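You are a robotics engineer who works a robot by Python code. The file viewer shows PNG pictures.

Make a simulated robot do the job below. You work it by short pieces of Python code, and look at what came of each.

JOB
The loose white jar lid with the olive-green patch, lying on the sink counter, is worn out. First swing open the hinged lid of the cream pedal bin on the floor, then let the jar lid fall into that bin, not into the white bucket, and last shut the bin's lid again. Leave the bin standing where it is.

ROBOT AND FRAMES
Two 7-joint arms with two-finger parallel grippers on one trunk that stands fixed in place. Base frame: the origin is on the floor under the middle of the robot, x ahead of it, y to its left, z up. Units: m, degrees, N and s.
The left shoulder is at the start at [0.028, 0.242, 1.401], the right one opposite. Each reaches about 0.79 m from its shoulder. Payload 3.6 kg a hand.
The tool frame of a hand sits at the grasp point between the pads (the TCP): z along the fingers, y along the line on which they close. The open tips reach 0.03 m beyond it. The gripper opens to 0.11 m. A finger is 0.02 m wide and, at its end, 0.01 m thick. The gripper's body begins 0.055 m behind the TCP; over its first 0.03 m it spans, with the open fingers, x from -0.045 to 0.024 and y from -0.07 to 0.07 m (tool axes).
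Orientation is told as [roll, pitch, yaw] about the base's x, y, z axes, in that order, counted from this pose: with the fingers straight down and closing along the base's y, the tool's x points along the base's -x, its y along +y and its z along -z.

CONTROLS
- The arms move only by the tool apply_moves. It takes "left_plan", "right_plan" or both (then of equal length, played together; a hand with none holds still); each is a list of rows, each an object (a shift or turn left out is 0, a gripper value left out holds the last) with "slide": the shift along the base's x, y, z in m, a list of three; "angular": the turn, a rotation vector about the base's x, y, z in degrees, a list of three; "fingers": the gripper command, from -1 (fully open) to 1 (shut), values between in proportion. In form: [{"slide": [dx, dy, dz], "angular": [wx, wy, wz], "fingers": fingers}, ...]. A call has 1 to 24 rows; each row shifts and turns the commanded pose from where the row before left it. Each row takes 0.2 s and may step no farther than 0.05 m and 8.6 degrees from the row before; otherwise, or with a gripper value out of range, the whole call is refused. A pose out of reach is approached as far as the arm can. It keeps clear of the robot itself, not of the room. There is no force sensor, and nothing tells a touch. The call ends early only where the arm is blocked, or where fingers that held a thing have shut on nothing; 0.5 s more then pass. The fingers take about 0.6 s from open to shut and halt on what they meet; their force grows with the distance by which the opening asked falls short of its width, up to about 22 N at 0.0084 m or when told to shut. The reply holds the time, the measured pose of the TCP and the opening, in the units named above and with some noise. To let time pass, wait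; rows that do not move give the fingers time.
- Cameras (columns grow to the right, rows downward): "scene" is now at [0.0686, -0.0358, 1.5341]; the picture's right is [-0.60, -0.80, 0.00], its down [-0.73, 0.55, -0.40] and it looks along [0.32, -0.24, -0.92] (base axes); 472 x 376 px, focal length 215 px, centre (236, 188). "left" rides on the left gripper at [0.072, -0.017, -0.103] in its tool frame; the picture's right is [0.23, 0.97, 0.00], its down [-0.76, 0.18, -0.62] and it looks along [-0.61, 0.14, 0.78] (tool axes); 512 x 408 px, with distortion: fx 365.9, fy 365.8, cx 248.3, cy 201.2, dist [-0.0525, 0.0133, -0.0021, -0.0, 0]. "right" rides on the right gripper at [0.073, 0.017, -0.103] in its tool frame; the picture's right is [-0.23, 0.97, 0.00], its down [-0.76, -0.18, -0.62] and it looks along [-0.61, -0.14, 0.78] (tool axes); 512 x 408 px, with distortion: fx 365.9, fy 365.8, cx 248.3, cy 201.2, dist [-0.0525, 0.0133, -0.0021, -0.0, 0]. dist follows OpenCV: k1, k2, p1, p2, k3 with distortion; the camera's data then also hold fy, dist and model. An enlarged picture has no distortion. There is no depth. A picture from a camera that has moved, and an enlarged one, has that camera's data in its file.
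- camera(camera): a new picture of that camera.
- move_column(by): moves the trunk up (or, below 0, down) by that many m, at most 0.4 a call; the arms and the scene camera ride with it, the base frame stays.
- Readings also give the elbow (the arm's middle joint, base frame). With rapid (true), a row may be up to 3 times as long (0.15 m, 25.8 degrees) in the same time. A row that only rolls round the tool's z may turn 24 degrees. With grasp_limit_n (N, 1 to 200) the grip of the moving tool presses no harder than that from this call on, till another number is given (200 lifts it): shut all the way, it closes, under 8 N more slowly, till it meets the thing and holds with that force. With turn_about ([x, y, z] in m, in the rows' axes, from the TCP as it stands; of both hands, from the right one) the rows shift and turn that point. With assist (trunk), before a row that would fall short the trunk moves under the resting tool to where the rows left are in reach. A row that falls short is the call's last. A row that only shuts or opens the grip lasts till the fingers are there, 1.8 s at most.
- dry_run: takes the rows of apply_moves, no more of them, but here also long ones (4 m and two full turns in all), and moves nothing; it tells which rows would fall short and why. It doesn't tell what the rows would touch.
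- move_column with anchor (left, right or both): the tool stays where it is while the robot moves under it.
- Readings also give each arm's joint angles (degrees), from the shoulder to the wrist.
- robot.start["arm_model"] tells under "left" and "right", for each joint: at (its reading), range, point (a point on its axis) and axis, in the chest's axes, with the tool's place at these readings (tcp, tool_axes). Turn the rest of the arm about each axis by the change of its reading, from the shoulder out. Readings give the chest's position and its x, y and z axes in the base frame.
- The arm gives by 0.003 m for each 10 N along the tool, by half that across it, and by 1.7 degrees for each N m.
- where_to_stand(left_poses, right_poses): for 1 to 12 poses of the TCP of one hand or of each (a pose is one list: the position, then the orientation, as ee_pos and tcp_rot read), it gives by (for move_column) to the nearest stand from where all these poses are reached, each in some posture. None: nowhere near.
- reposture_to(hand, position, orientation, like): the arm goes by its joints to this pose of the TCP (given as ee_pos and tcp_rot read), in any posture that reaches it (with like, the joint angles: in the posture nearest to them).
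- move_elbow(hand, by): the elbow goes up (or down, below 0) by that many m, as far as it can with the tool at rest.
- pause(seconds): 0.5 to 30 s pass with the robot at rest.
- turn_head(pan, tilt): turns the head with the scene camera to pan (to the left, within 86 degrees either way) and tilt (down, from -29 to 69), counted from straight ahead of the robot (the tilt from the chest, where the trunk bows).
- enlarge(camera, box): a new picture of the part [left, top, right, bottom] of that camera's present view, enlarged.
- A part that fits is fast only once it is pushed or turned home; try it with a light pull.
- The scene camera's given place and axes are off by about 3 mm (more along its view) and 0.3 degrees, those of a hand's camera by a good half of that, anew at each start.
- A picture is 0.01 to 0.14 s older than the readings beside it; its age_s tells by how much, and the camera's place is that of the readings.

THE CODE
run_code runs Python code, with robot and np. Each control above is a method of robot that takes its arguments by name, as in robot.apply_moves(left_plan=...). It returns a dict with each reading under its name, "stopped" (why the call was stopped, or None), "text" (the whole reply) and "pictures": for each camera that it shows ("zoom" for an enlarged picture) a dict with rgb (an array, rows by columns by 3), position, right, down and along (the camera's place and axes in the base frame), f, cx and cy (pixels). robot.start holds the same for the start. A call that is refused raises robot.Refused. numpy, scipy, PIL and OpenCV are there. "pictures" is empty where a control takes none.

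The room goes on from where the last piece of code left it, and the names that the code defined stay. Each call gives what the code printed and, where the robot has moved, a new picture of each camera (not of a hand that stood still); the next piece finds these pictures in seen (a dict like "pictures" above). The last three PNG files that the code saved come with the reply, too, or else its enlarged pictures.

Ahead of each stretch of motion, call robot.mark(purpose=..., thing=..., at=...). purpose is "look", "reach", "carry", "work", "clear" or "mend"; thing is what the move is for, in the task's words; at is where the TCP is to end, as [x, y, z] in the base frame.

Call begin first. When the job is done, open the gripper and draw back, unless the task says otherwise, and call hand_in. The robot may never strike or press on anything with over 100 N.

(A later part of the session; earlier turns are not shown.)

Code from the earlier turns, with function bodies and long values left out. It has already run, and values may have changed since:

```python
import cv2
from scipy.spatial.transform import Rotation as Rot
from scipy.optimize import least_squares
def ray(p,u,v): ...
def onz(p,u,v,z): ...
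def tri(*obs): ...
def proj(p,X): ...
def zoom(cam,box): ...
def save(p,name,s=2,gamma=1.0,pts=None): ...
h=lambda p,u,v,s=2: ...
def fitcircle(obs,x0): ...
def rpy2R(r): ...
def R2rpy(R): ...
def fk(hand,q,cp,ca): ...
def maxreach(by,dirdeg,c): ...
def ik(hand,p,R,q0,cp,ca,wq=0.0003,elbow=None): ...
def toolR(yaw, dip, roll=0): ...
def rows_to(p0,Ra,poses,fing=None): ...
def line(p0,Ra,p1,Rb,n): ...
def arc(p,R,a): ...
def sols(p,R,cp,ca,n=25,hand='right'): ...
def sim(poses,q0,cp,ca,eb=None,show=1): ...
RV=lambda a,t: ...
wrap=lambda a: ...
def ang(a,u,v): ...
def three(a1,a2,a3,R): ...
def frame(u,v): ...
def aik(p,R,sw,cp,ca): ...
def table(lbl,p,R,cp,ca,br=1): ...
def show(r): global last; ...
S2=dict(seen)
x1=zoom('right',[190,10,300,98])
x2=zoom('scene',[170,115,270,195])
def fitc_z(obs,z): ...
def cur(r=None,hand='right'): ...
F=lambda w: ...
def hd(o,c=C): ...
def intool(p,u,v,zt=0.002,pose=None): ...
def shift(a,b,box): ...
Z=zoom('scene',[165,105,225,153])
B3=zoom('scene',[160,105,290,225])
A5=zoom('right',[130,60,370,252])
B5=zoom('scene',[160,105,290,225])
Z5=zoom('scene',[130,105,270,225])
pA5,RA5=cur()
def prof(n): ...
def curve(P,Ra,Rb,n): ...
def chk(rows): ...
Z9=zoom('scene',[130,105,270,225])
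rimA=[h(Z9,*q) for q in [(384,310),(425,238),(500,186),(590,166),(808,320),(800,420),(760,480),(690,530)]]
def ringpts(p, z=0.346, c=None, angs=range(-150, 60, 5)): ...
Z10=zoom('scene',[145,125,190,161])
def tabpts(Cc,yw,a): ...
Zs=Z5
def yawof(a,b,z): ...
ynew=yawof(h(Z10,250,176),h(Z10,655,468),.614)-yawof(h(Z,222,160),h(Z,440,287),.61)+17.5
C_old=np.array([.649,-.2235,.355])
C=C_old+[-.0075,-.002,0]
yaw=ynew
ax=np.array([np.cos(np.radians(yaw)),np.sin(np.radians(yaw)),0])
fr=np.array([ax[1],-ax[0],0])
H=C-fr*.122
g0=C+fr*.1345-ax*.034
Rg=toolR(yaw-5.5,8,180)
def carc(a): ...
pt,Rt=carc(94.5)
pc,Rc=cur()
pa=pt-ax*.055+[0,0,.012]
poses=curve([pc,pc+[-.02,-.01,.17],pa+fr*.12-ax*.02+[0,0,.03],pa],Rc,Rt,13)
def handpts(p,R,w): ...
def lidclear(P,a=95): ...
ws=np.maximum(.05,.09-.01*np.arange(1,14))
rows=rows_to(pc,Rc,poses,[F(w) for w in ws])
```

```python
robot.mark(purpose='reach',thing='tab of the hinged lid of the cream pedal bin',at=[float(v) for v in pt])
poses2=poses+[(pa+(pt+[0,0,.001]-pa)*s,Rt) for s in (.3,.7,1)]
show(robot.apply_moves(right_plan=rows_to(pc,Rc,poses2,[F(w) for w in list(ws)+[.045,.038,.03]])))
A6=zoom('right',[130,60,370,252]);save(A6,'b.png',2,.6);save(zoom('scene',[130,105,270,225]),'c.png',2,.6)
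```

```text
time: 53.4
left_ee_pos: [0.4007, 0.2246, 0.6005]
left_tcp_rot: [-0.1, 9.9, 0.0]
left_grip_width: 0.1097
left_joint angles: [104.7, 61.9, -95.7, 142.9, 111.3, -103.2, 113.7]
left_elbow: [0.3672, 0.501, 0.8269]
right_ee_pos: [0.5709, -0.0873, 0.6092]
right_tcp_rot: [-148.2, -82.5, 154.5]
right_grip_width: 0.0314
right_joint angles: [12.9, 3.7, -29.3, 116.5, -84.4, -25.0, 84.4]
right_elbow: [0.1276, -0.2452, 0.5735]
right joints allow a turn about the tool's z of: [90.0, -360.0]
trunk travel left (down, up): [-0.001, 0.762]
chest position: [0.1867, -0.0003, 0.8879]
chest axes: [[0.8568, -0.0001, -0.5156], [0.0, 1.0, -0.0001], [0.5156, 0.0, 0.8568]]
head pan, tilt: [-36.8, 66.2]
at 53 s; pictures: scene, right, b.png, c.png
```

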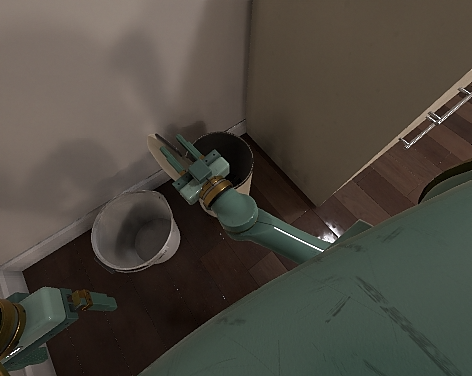

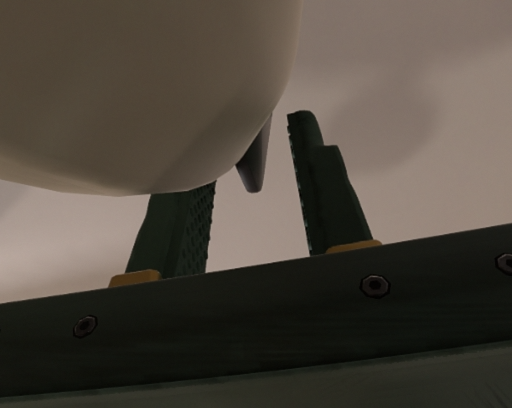

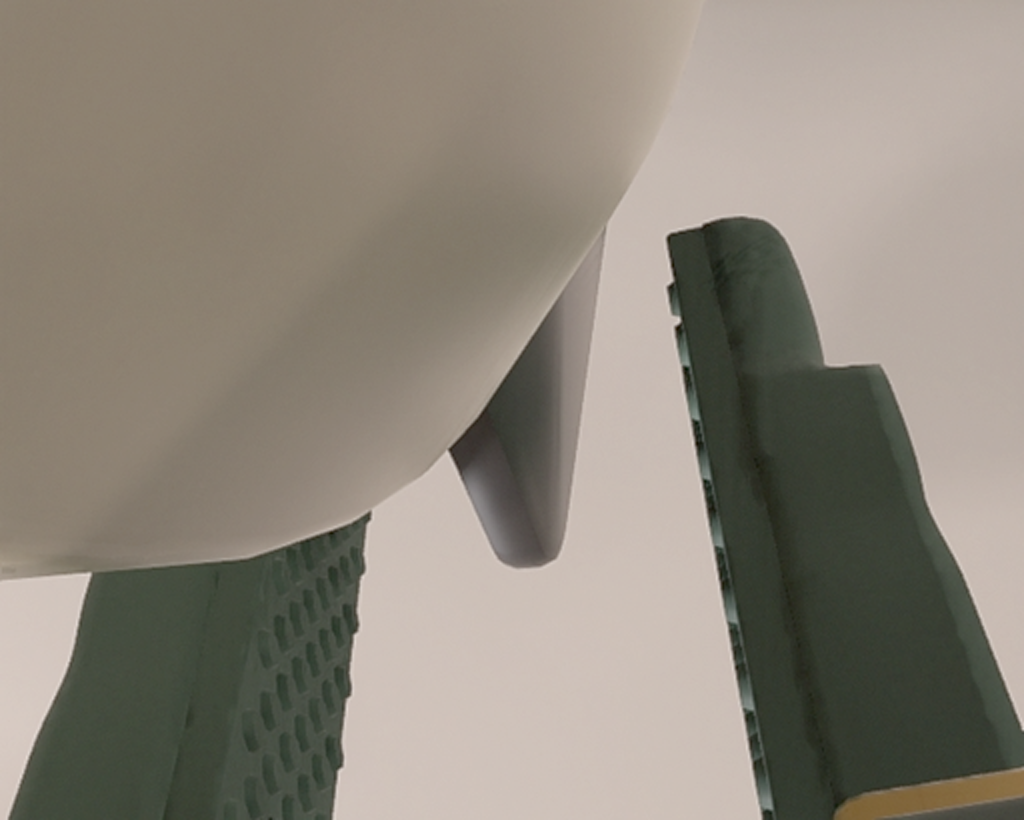

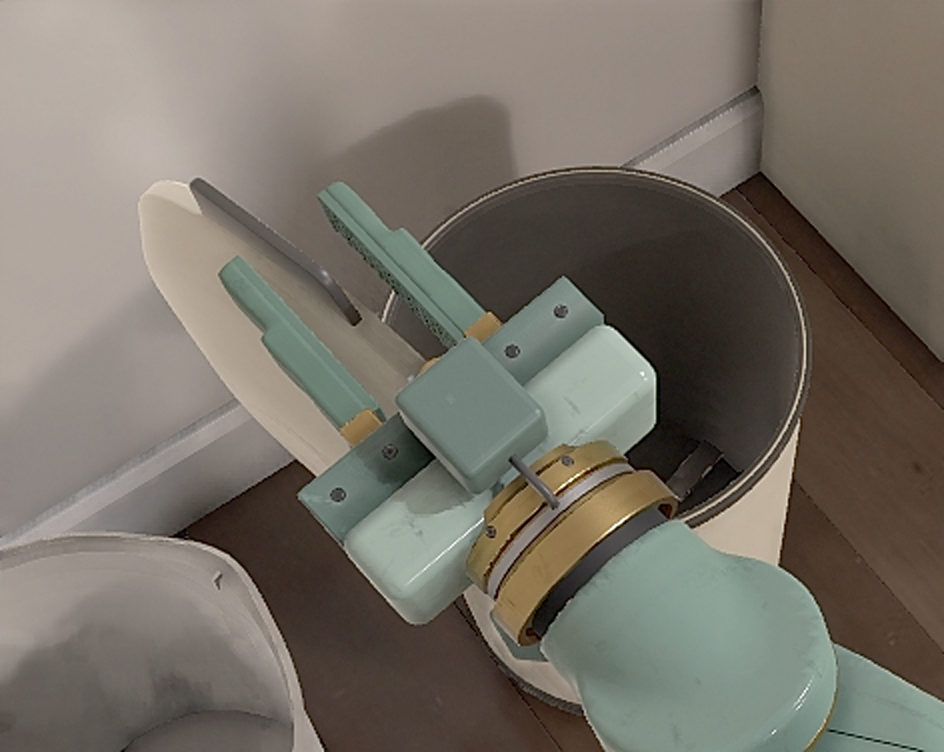

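```python
pc,Rc=cur()
a1=(93.5,91,87,82,76,70,64,58,52,47,44);a2=(41,36,30,24,18,13,9,5.5,3,1.2,0)
if chk(rows_to(pc,Rc,[carc(a) for a in a1+a2],F(.016))):
    robot.mark(purpose='work',thing='shut the hinged lid of the cream pedal bin',at=[float(v) for v in carc(0)[0]])
    show(robot.apply_moves(right_plan=rows_to(pc,Rc,[carc(a) for a in a1],F(.016))))
    A7=zoom('right',[130,60,370,252]);save(A7,'b.png',2,.6);Z11=zoom('scene',[130,105,270,225]);save(Z11,'c.png',2,.6)
    print(shift(Z9,Z11,(250,310,390,362)),cur()[0]-carc(44)[0])
```

```text
max step 0.027171335263292053 6.000000000000015
every row is in reach
time: 56.5
left_ee_pos: [0.4008, 0.2246, 0.6004]
left_tcp_rot: [-0.1, 9.9, 0.0]
left_grip_width: 0.1097
left_joint angles: [104.7, 62.0, -95.7, 142.9, 111.3, -103.2, 113.7]
left_elbow: [0.3672, 0.501, 0.8269]
right_ee_pos: [0.6212, -0.2871, 0.5322]
right_tcp_rot: [87.2, -44.0, -83.1]
right_grip_width: 0.0158
right_joint angles: [14.7, 14.4, -0.9, 104.7, -43.0, 0.6, 102.2]
right_elbow: [0.1457, -0.3198, 0.5803]
right joints allow a turn about the tool's z of: [270.0, -360.0]
trunk travel left (down, up): [-0.001, 0.762]
chest position: [0.1868, -0.0004, 0.8879]
chest axes: [[0.8568, -0.0001, -0.5157], [0.0001, 1.0, 0.0], [0.5157, 0.0, 0.8568]]
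head pan, tilt: [-36.8, 66.2]
(0, 0, 1.0) [-0.0009  0.0007 -0.0008]
at 57 s; pictures: scene, right, b.png, c.png
```

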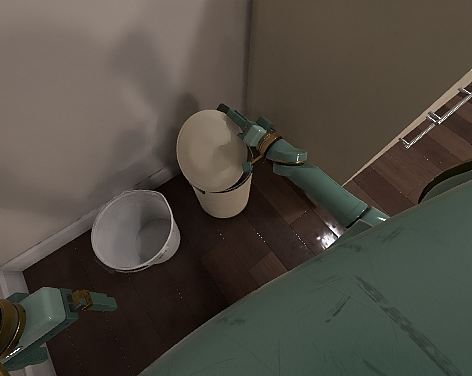

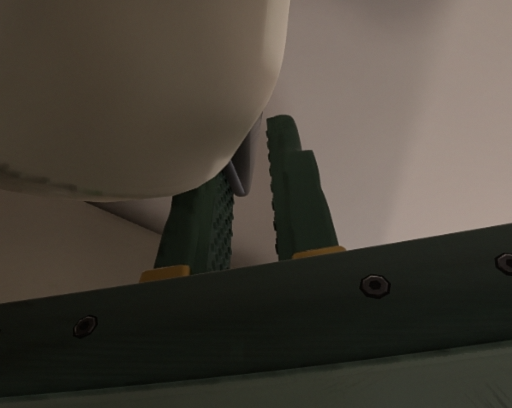

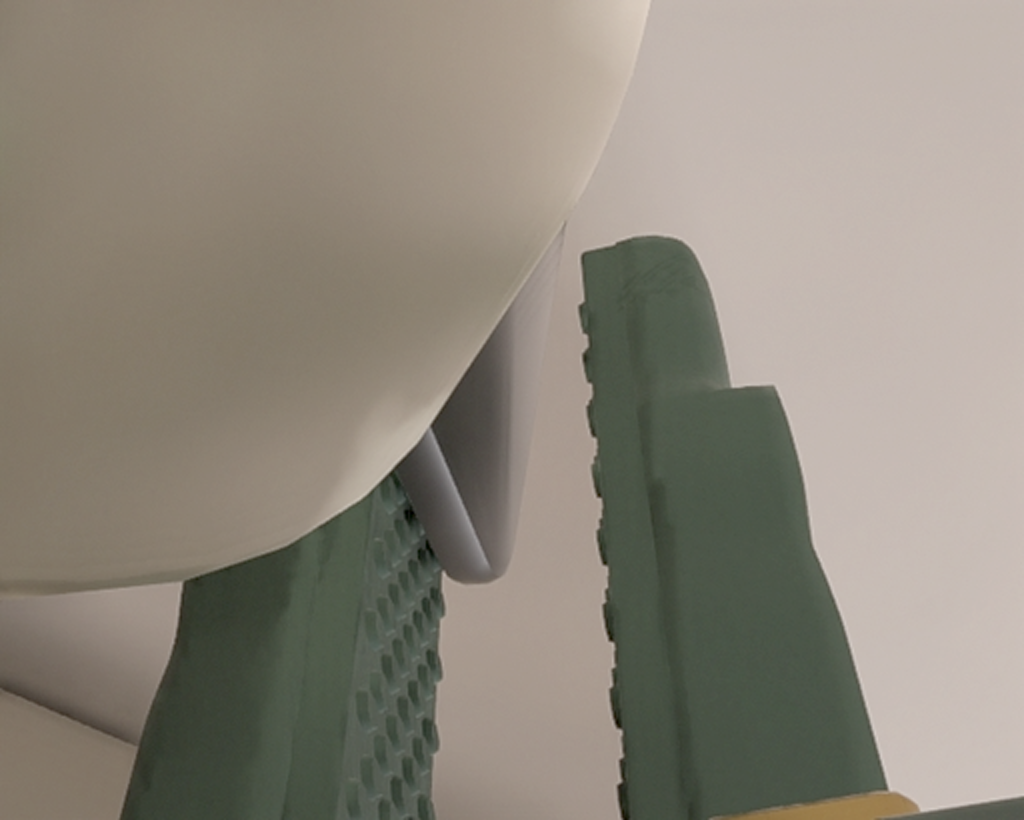

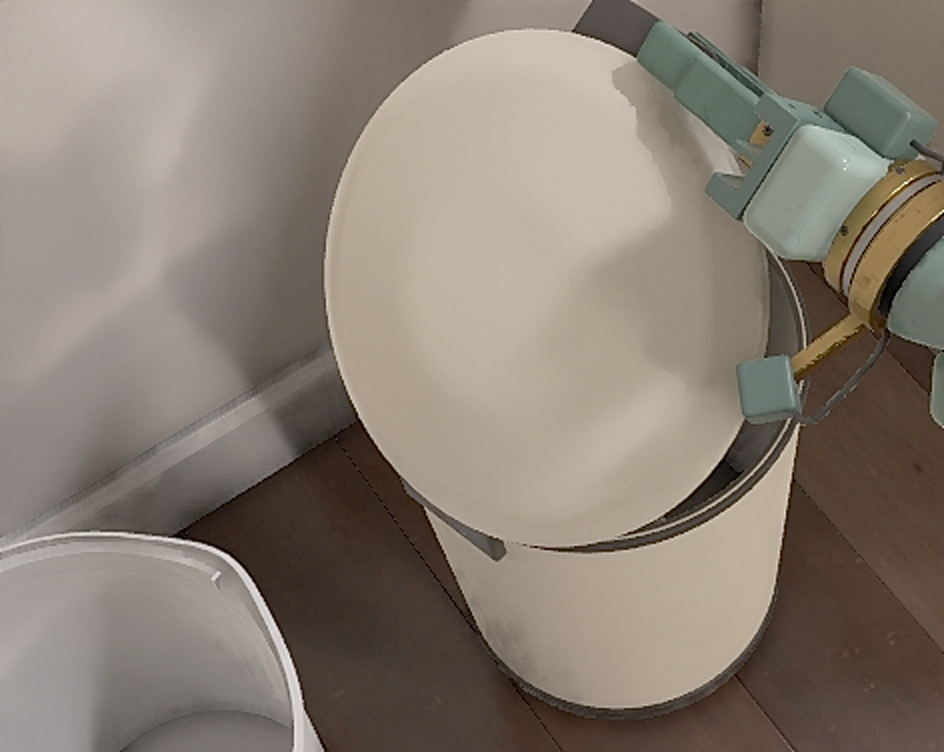

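```python
def carc(a): return arc(g0+fr*np.interp(a,[0,15,42,80,93],[.003,.003,0,.003,.006]),Rg,a)
pc,Rc=cur()
rows=rows_to(pc,Rc,[carc(a) for a in a2],F(.016))
if chk(rows):
    show(robot.apply_moves(right_plan=rows))
    A8=zoom('right',[130,60,370,252]);save(A8,'b.png',2,.6);Z12=zoom('scene',[130,105,270,225]);save(Z12,'c.png',2,.6)
    print(shift(Z9,Z12,(250,310,390,362)),cur()[0]-carc(0)[0])
```

```text
max step 0.02714664717294237 6.000000000000008
every row is in reach
time: 59.3
left_ee_pos: [0.4008, 0.2246, 0.6004]
left_tcp_rot: [-0.1, 9.9, 0.0]
left_grip_width: 0.1097
left_joint angles: [104.8, 62.0, -95.6, 142.9, 111.3, -103.2, 113.7]
left_elbow: [0.3672, 0.501, 0.8269]
right_ee_pos: [0.642, -0.3664, 0.358]
right_tcp_rot: [81.7, 0.1, -81.6]
right_grip_width: 0.0157
right_joint angles: [34.8, 15.7, 2.4, 47.2, -34.4, 41.5, 113.0]
right_elbow: [0.2496, -0.3287, 0.5782]
right joints allow a turn about the tool's z of: [90.0, -290.0]
trunk travel left (down, up): [-0.001, 0.762]
chest position: [0.1869, -0.0004, 0.8877]
chest axes: [[0.8566, 0.0, -0.516], [0.0, 1.0, 0.0], [0.516, 0.0, 0.8566]]
head pan, tilt: [-36.8, 66.2]
(0, 0, 0.99) [-0.0001  0.0007  0.0005]
at 59 s; pictures: scene, right, b.png, c.png
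```

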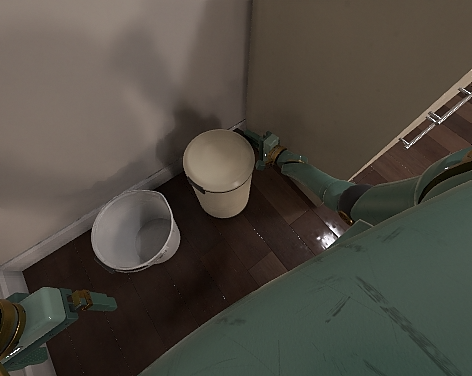

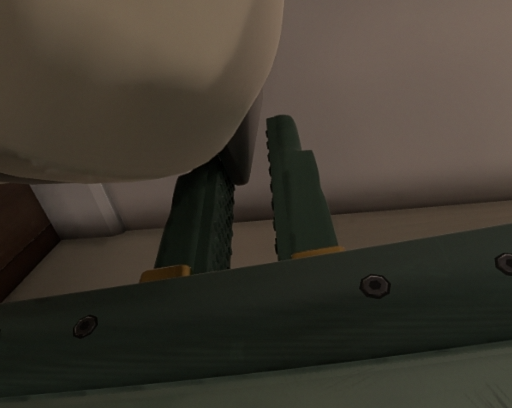

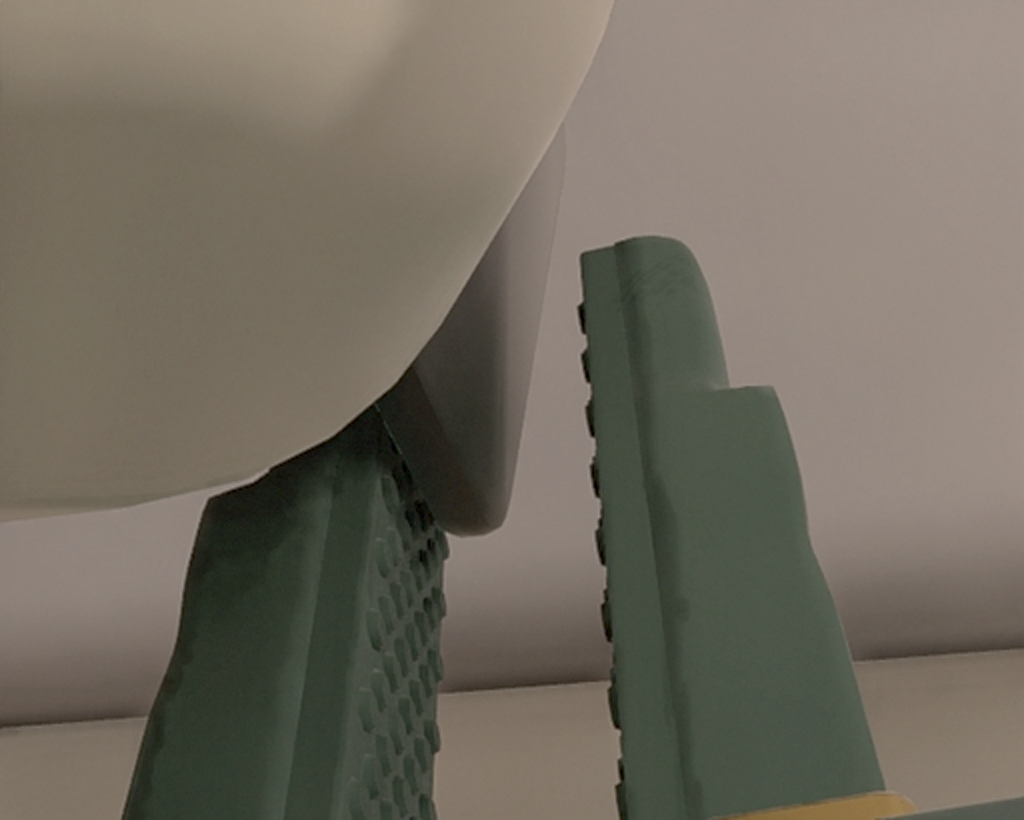

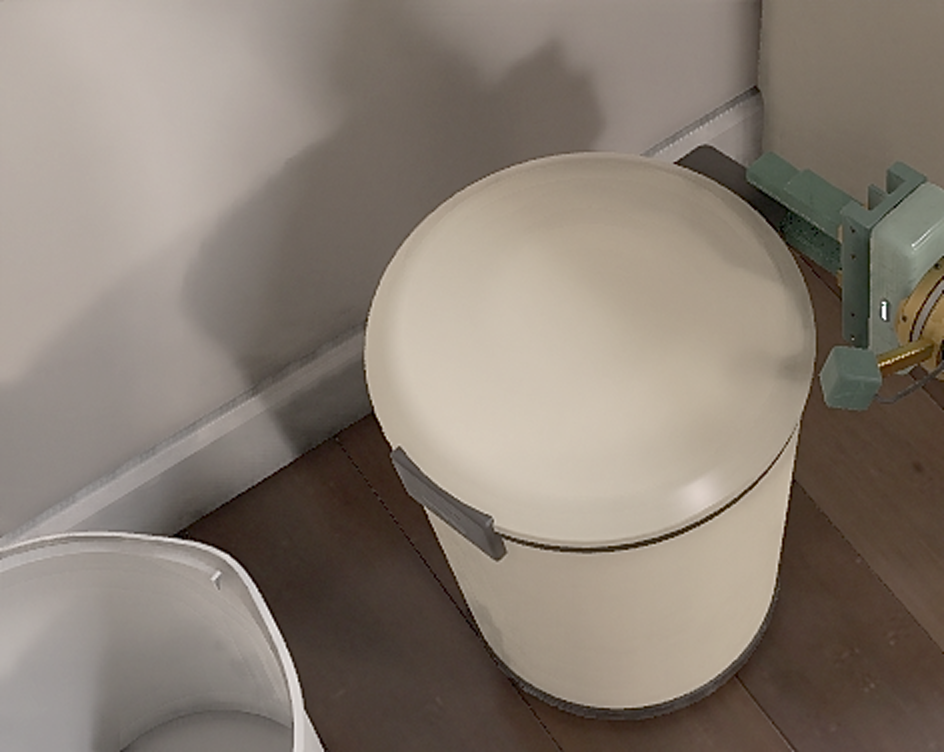

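```python
pc,Rc=cur();ad=Rg[:,2].copy();ad[2]=0;ad/=np.linalg.norm(ad)
pe=np.array([.49,-.375,.40])
robot.mark(purpose='clear',thing='hinged lid of the cream pedal bin',at=[float(v) for v in pe])
P=[pc-ad*.002+[0,0,-.002],pc-ad*.012+fr*.002+[0,0,-.002],pc-ad*.035+fr*.003,pc-ad*.07+[0,0,.008],pc-ad*.105+[0,.004,.022],pc-ad*.135+[0,.009,.035],pe]
show(robot.apply_moves(right_plan=rows_to(pc,Rc,[(p,Rc) for p in P],[F(w) for w in (.035,.05,.07,.09,.11,.11,.11)])))
E1=zoom('right',[190,0,300,88]);save(E1,'a.png',2,.5);E2=zoom('scene',[170,115,270,195]);save(E2,'b.png',2,.6)
E=robot.camera(camera='scene')['pictures']['scene']
print('bucket',shift(S2['scene'],E,(88,186,184,276)),'bin',shift(S2['scene'],E,(180,135,245,220)))
```

```text
time: 61.6
left_ee_pos: [0.4007, 0.2245, 0.6004]
left_tcp_rot: [-0.1, 9.9, 0.0]
left_grip_width: 0.1097
left_joint angles: [104.6, 61.9, -95.7, 142.8, 111.2, -103.2, 113.6]
left_elbow: [0.3672, 0.501, 0.8269]
right_ee_pos: [0.4911, -0.3748, 0.3998]
right_tcp_rot: [82.1, 0.1, -81.7]
right_grip_width: 0.1094
right_joint angles: [2.3, 16.7, 9.9, 82.5, -31.3, 36.9, 117.7]
right_elbow: [0.0853, -0.3374, 0.6057]
right joints allow a turn about the tool's z of: [120.0, -310.0]
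trunk travel left (down, up): [-0.001, 0.762]
chest position: [0.1857, -0.0002, 0.8879]
chest axes: [[0.8572, 0.0, -0.515], [0.0, 1.0, 0.0], [0.515, 0.0, 0.8572]]
head pan, tilt: [-36.8, 66.2]
bucket (0, 0, 0.98) bin (1, 1, 0.97)
at 62 s; pictures: scene, right, a.png, b.png
```

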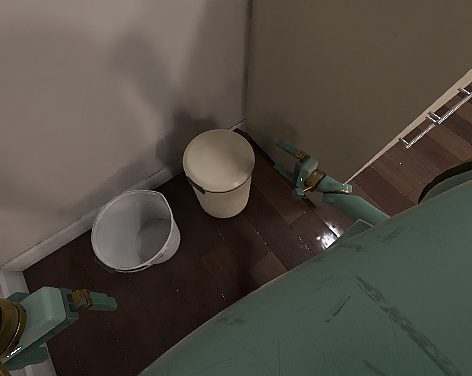

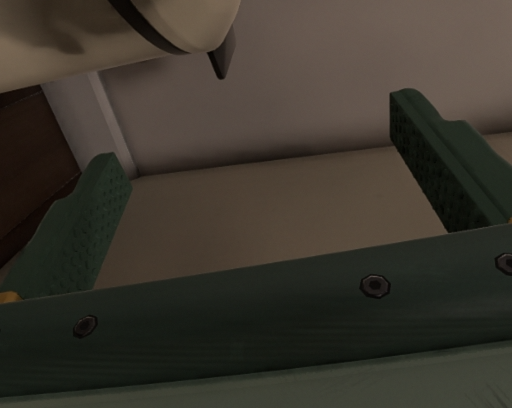

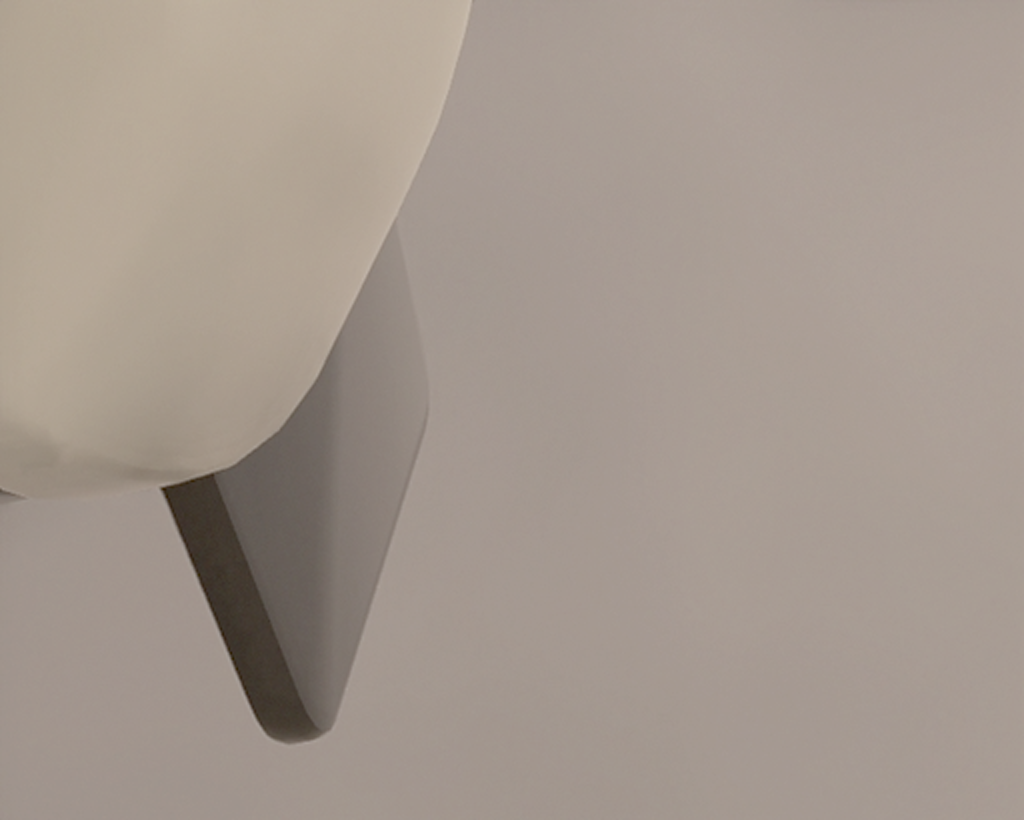

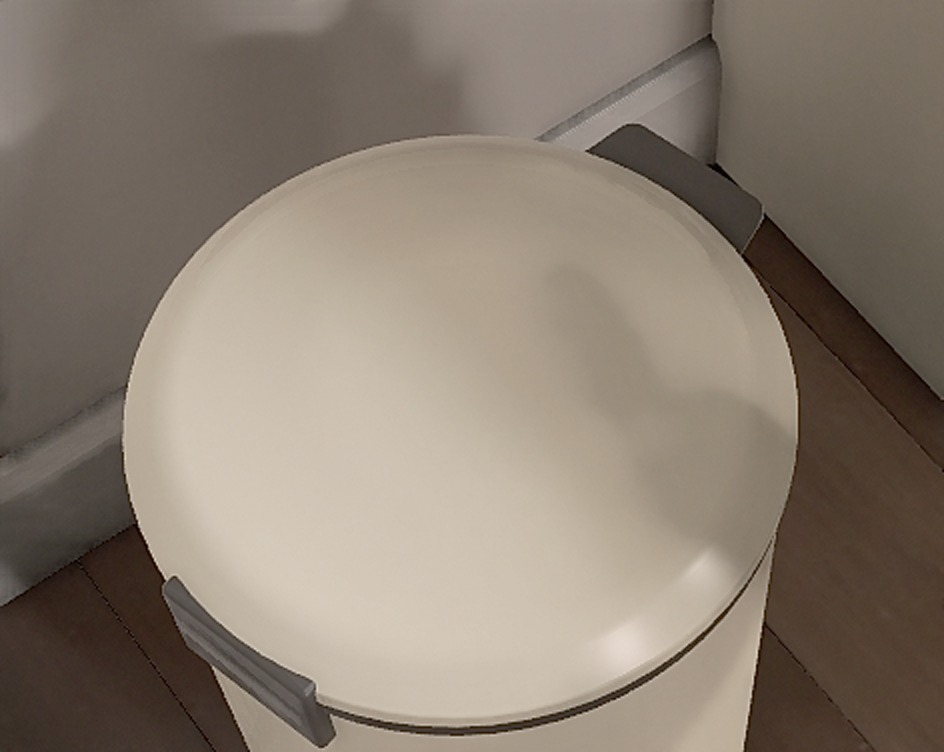

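```python
print('now',tri(h(E1,324,733),h(E2,763,213)),'start',tri(h(x1,590,725),h(x2,735,185)))
```

```text
now (array([ 0.6504, -0.3691,  0.3581]), [0.0, 0.0]) start (array([ 0.6687, -0.369 ,  0.3557]), [0.0, 0.0])
at 62 s; pictures: none, as the robot has not moved
```

```python
save(zoom('right',[110,0,250,112]),'a.png',2,.45)
```

```text
at 62 s; pictures: a.png
```

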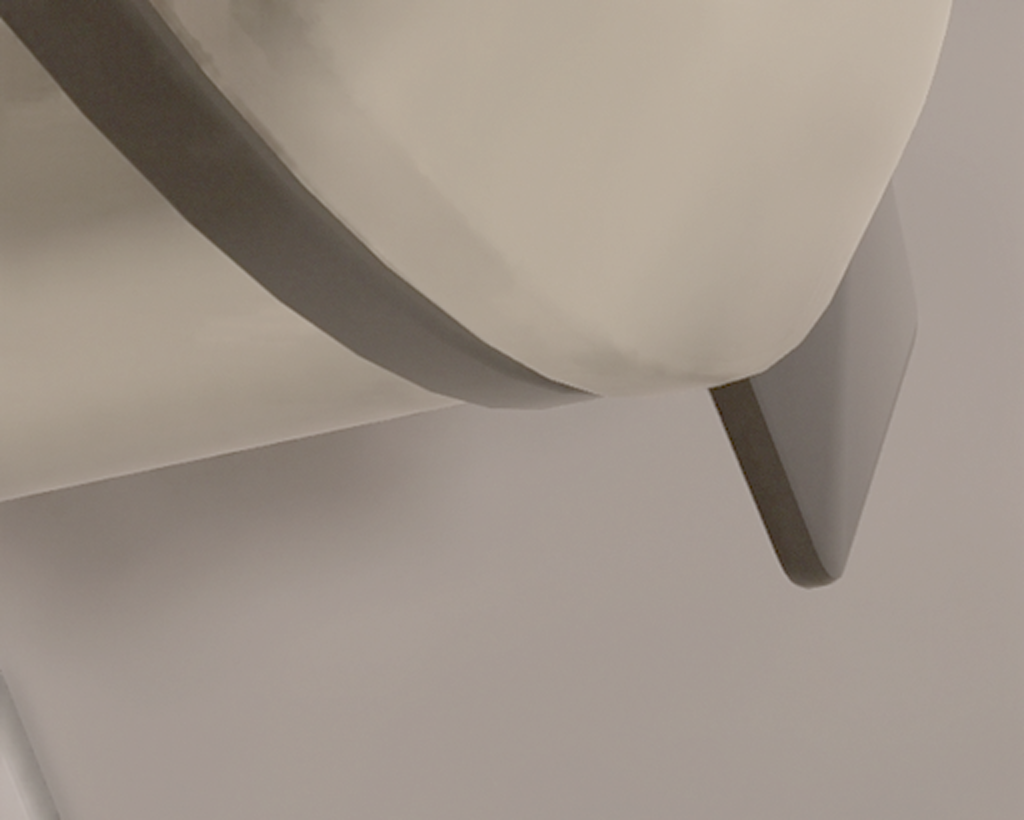

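Request:
hand_in()

```text
Handed in.
```

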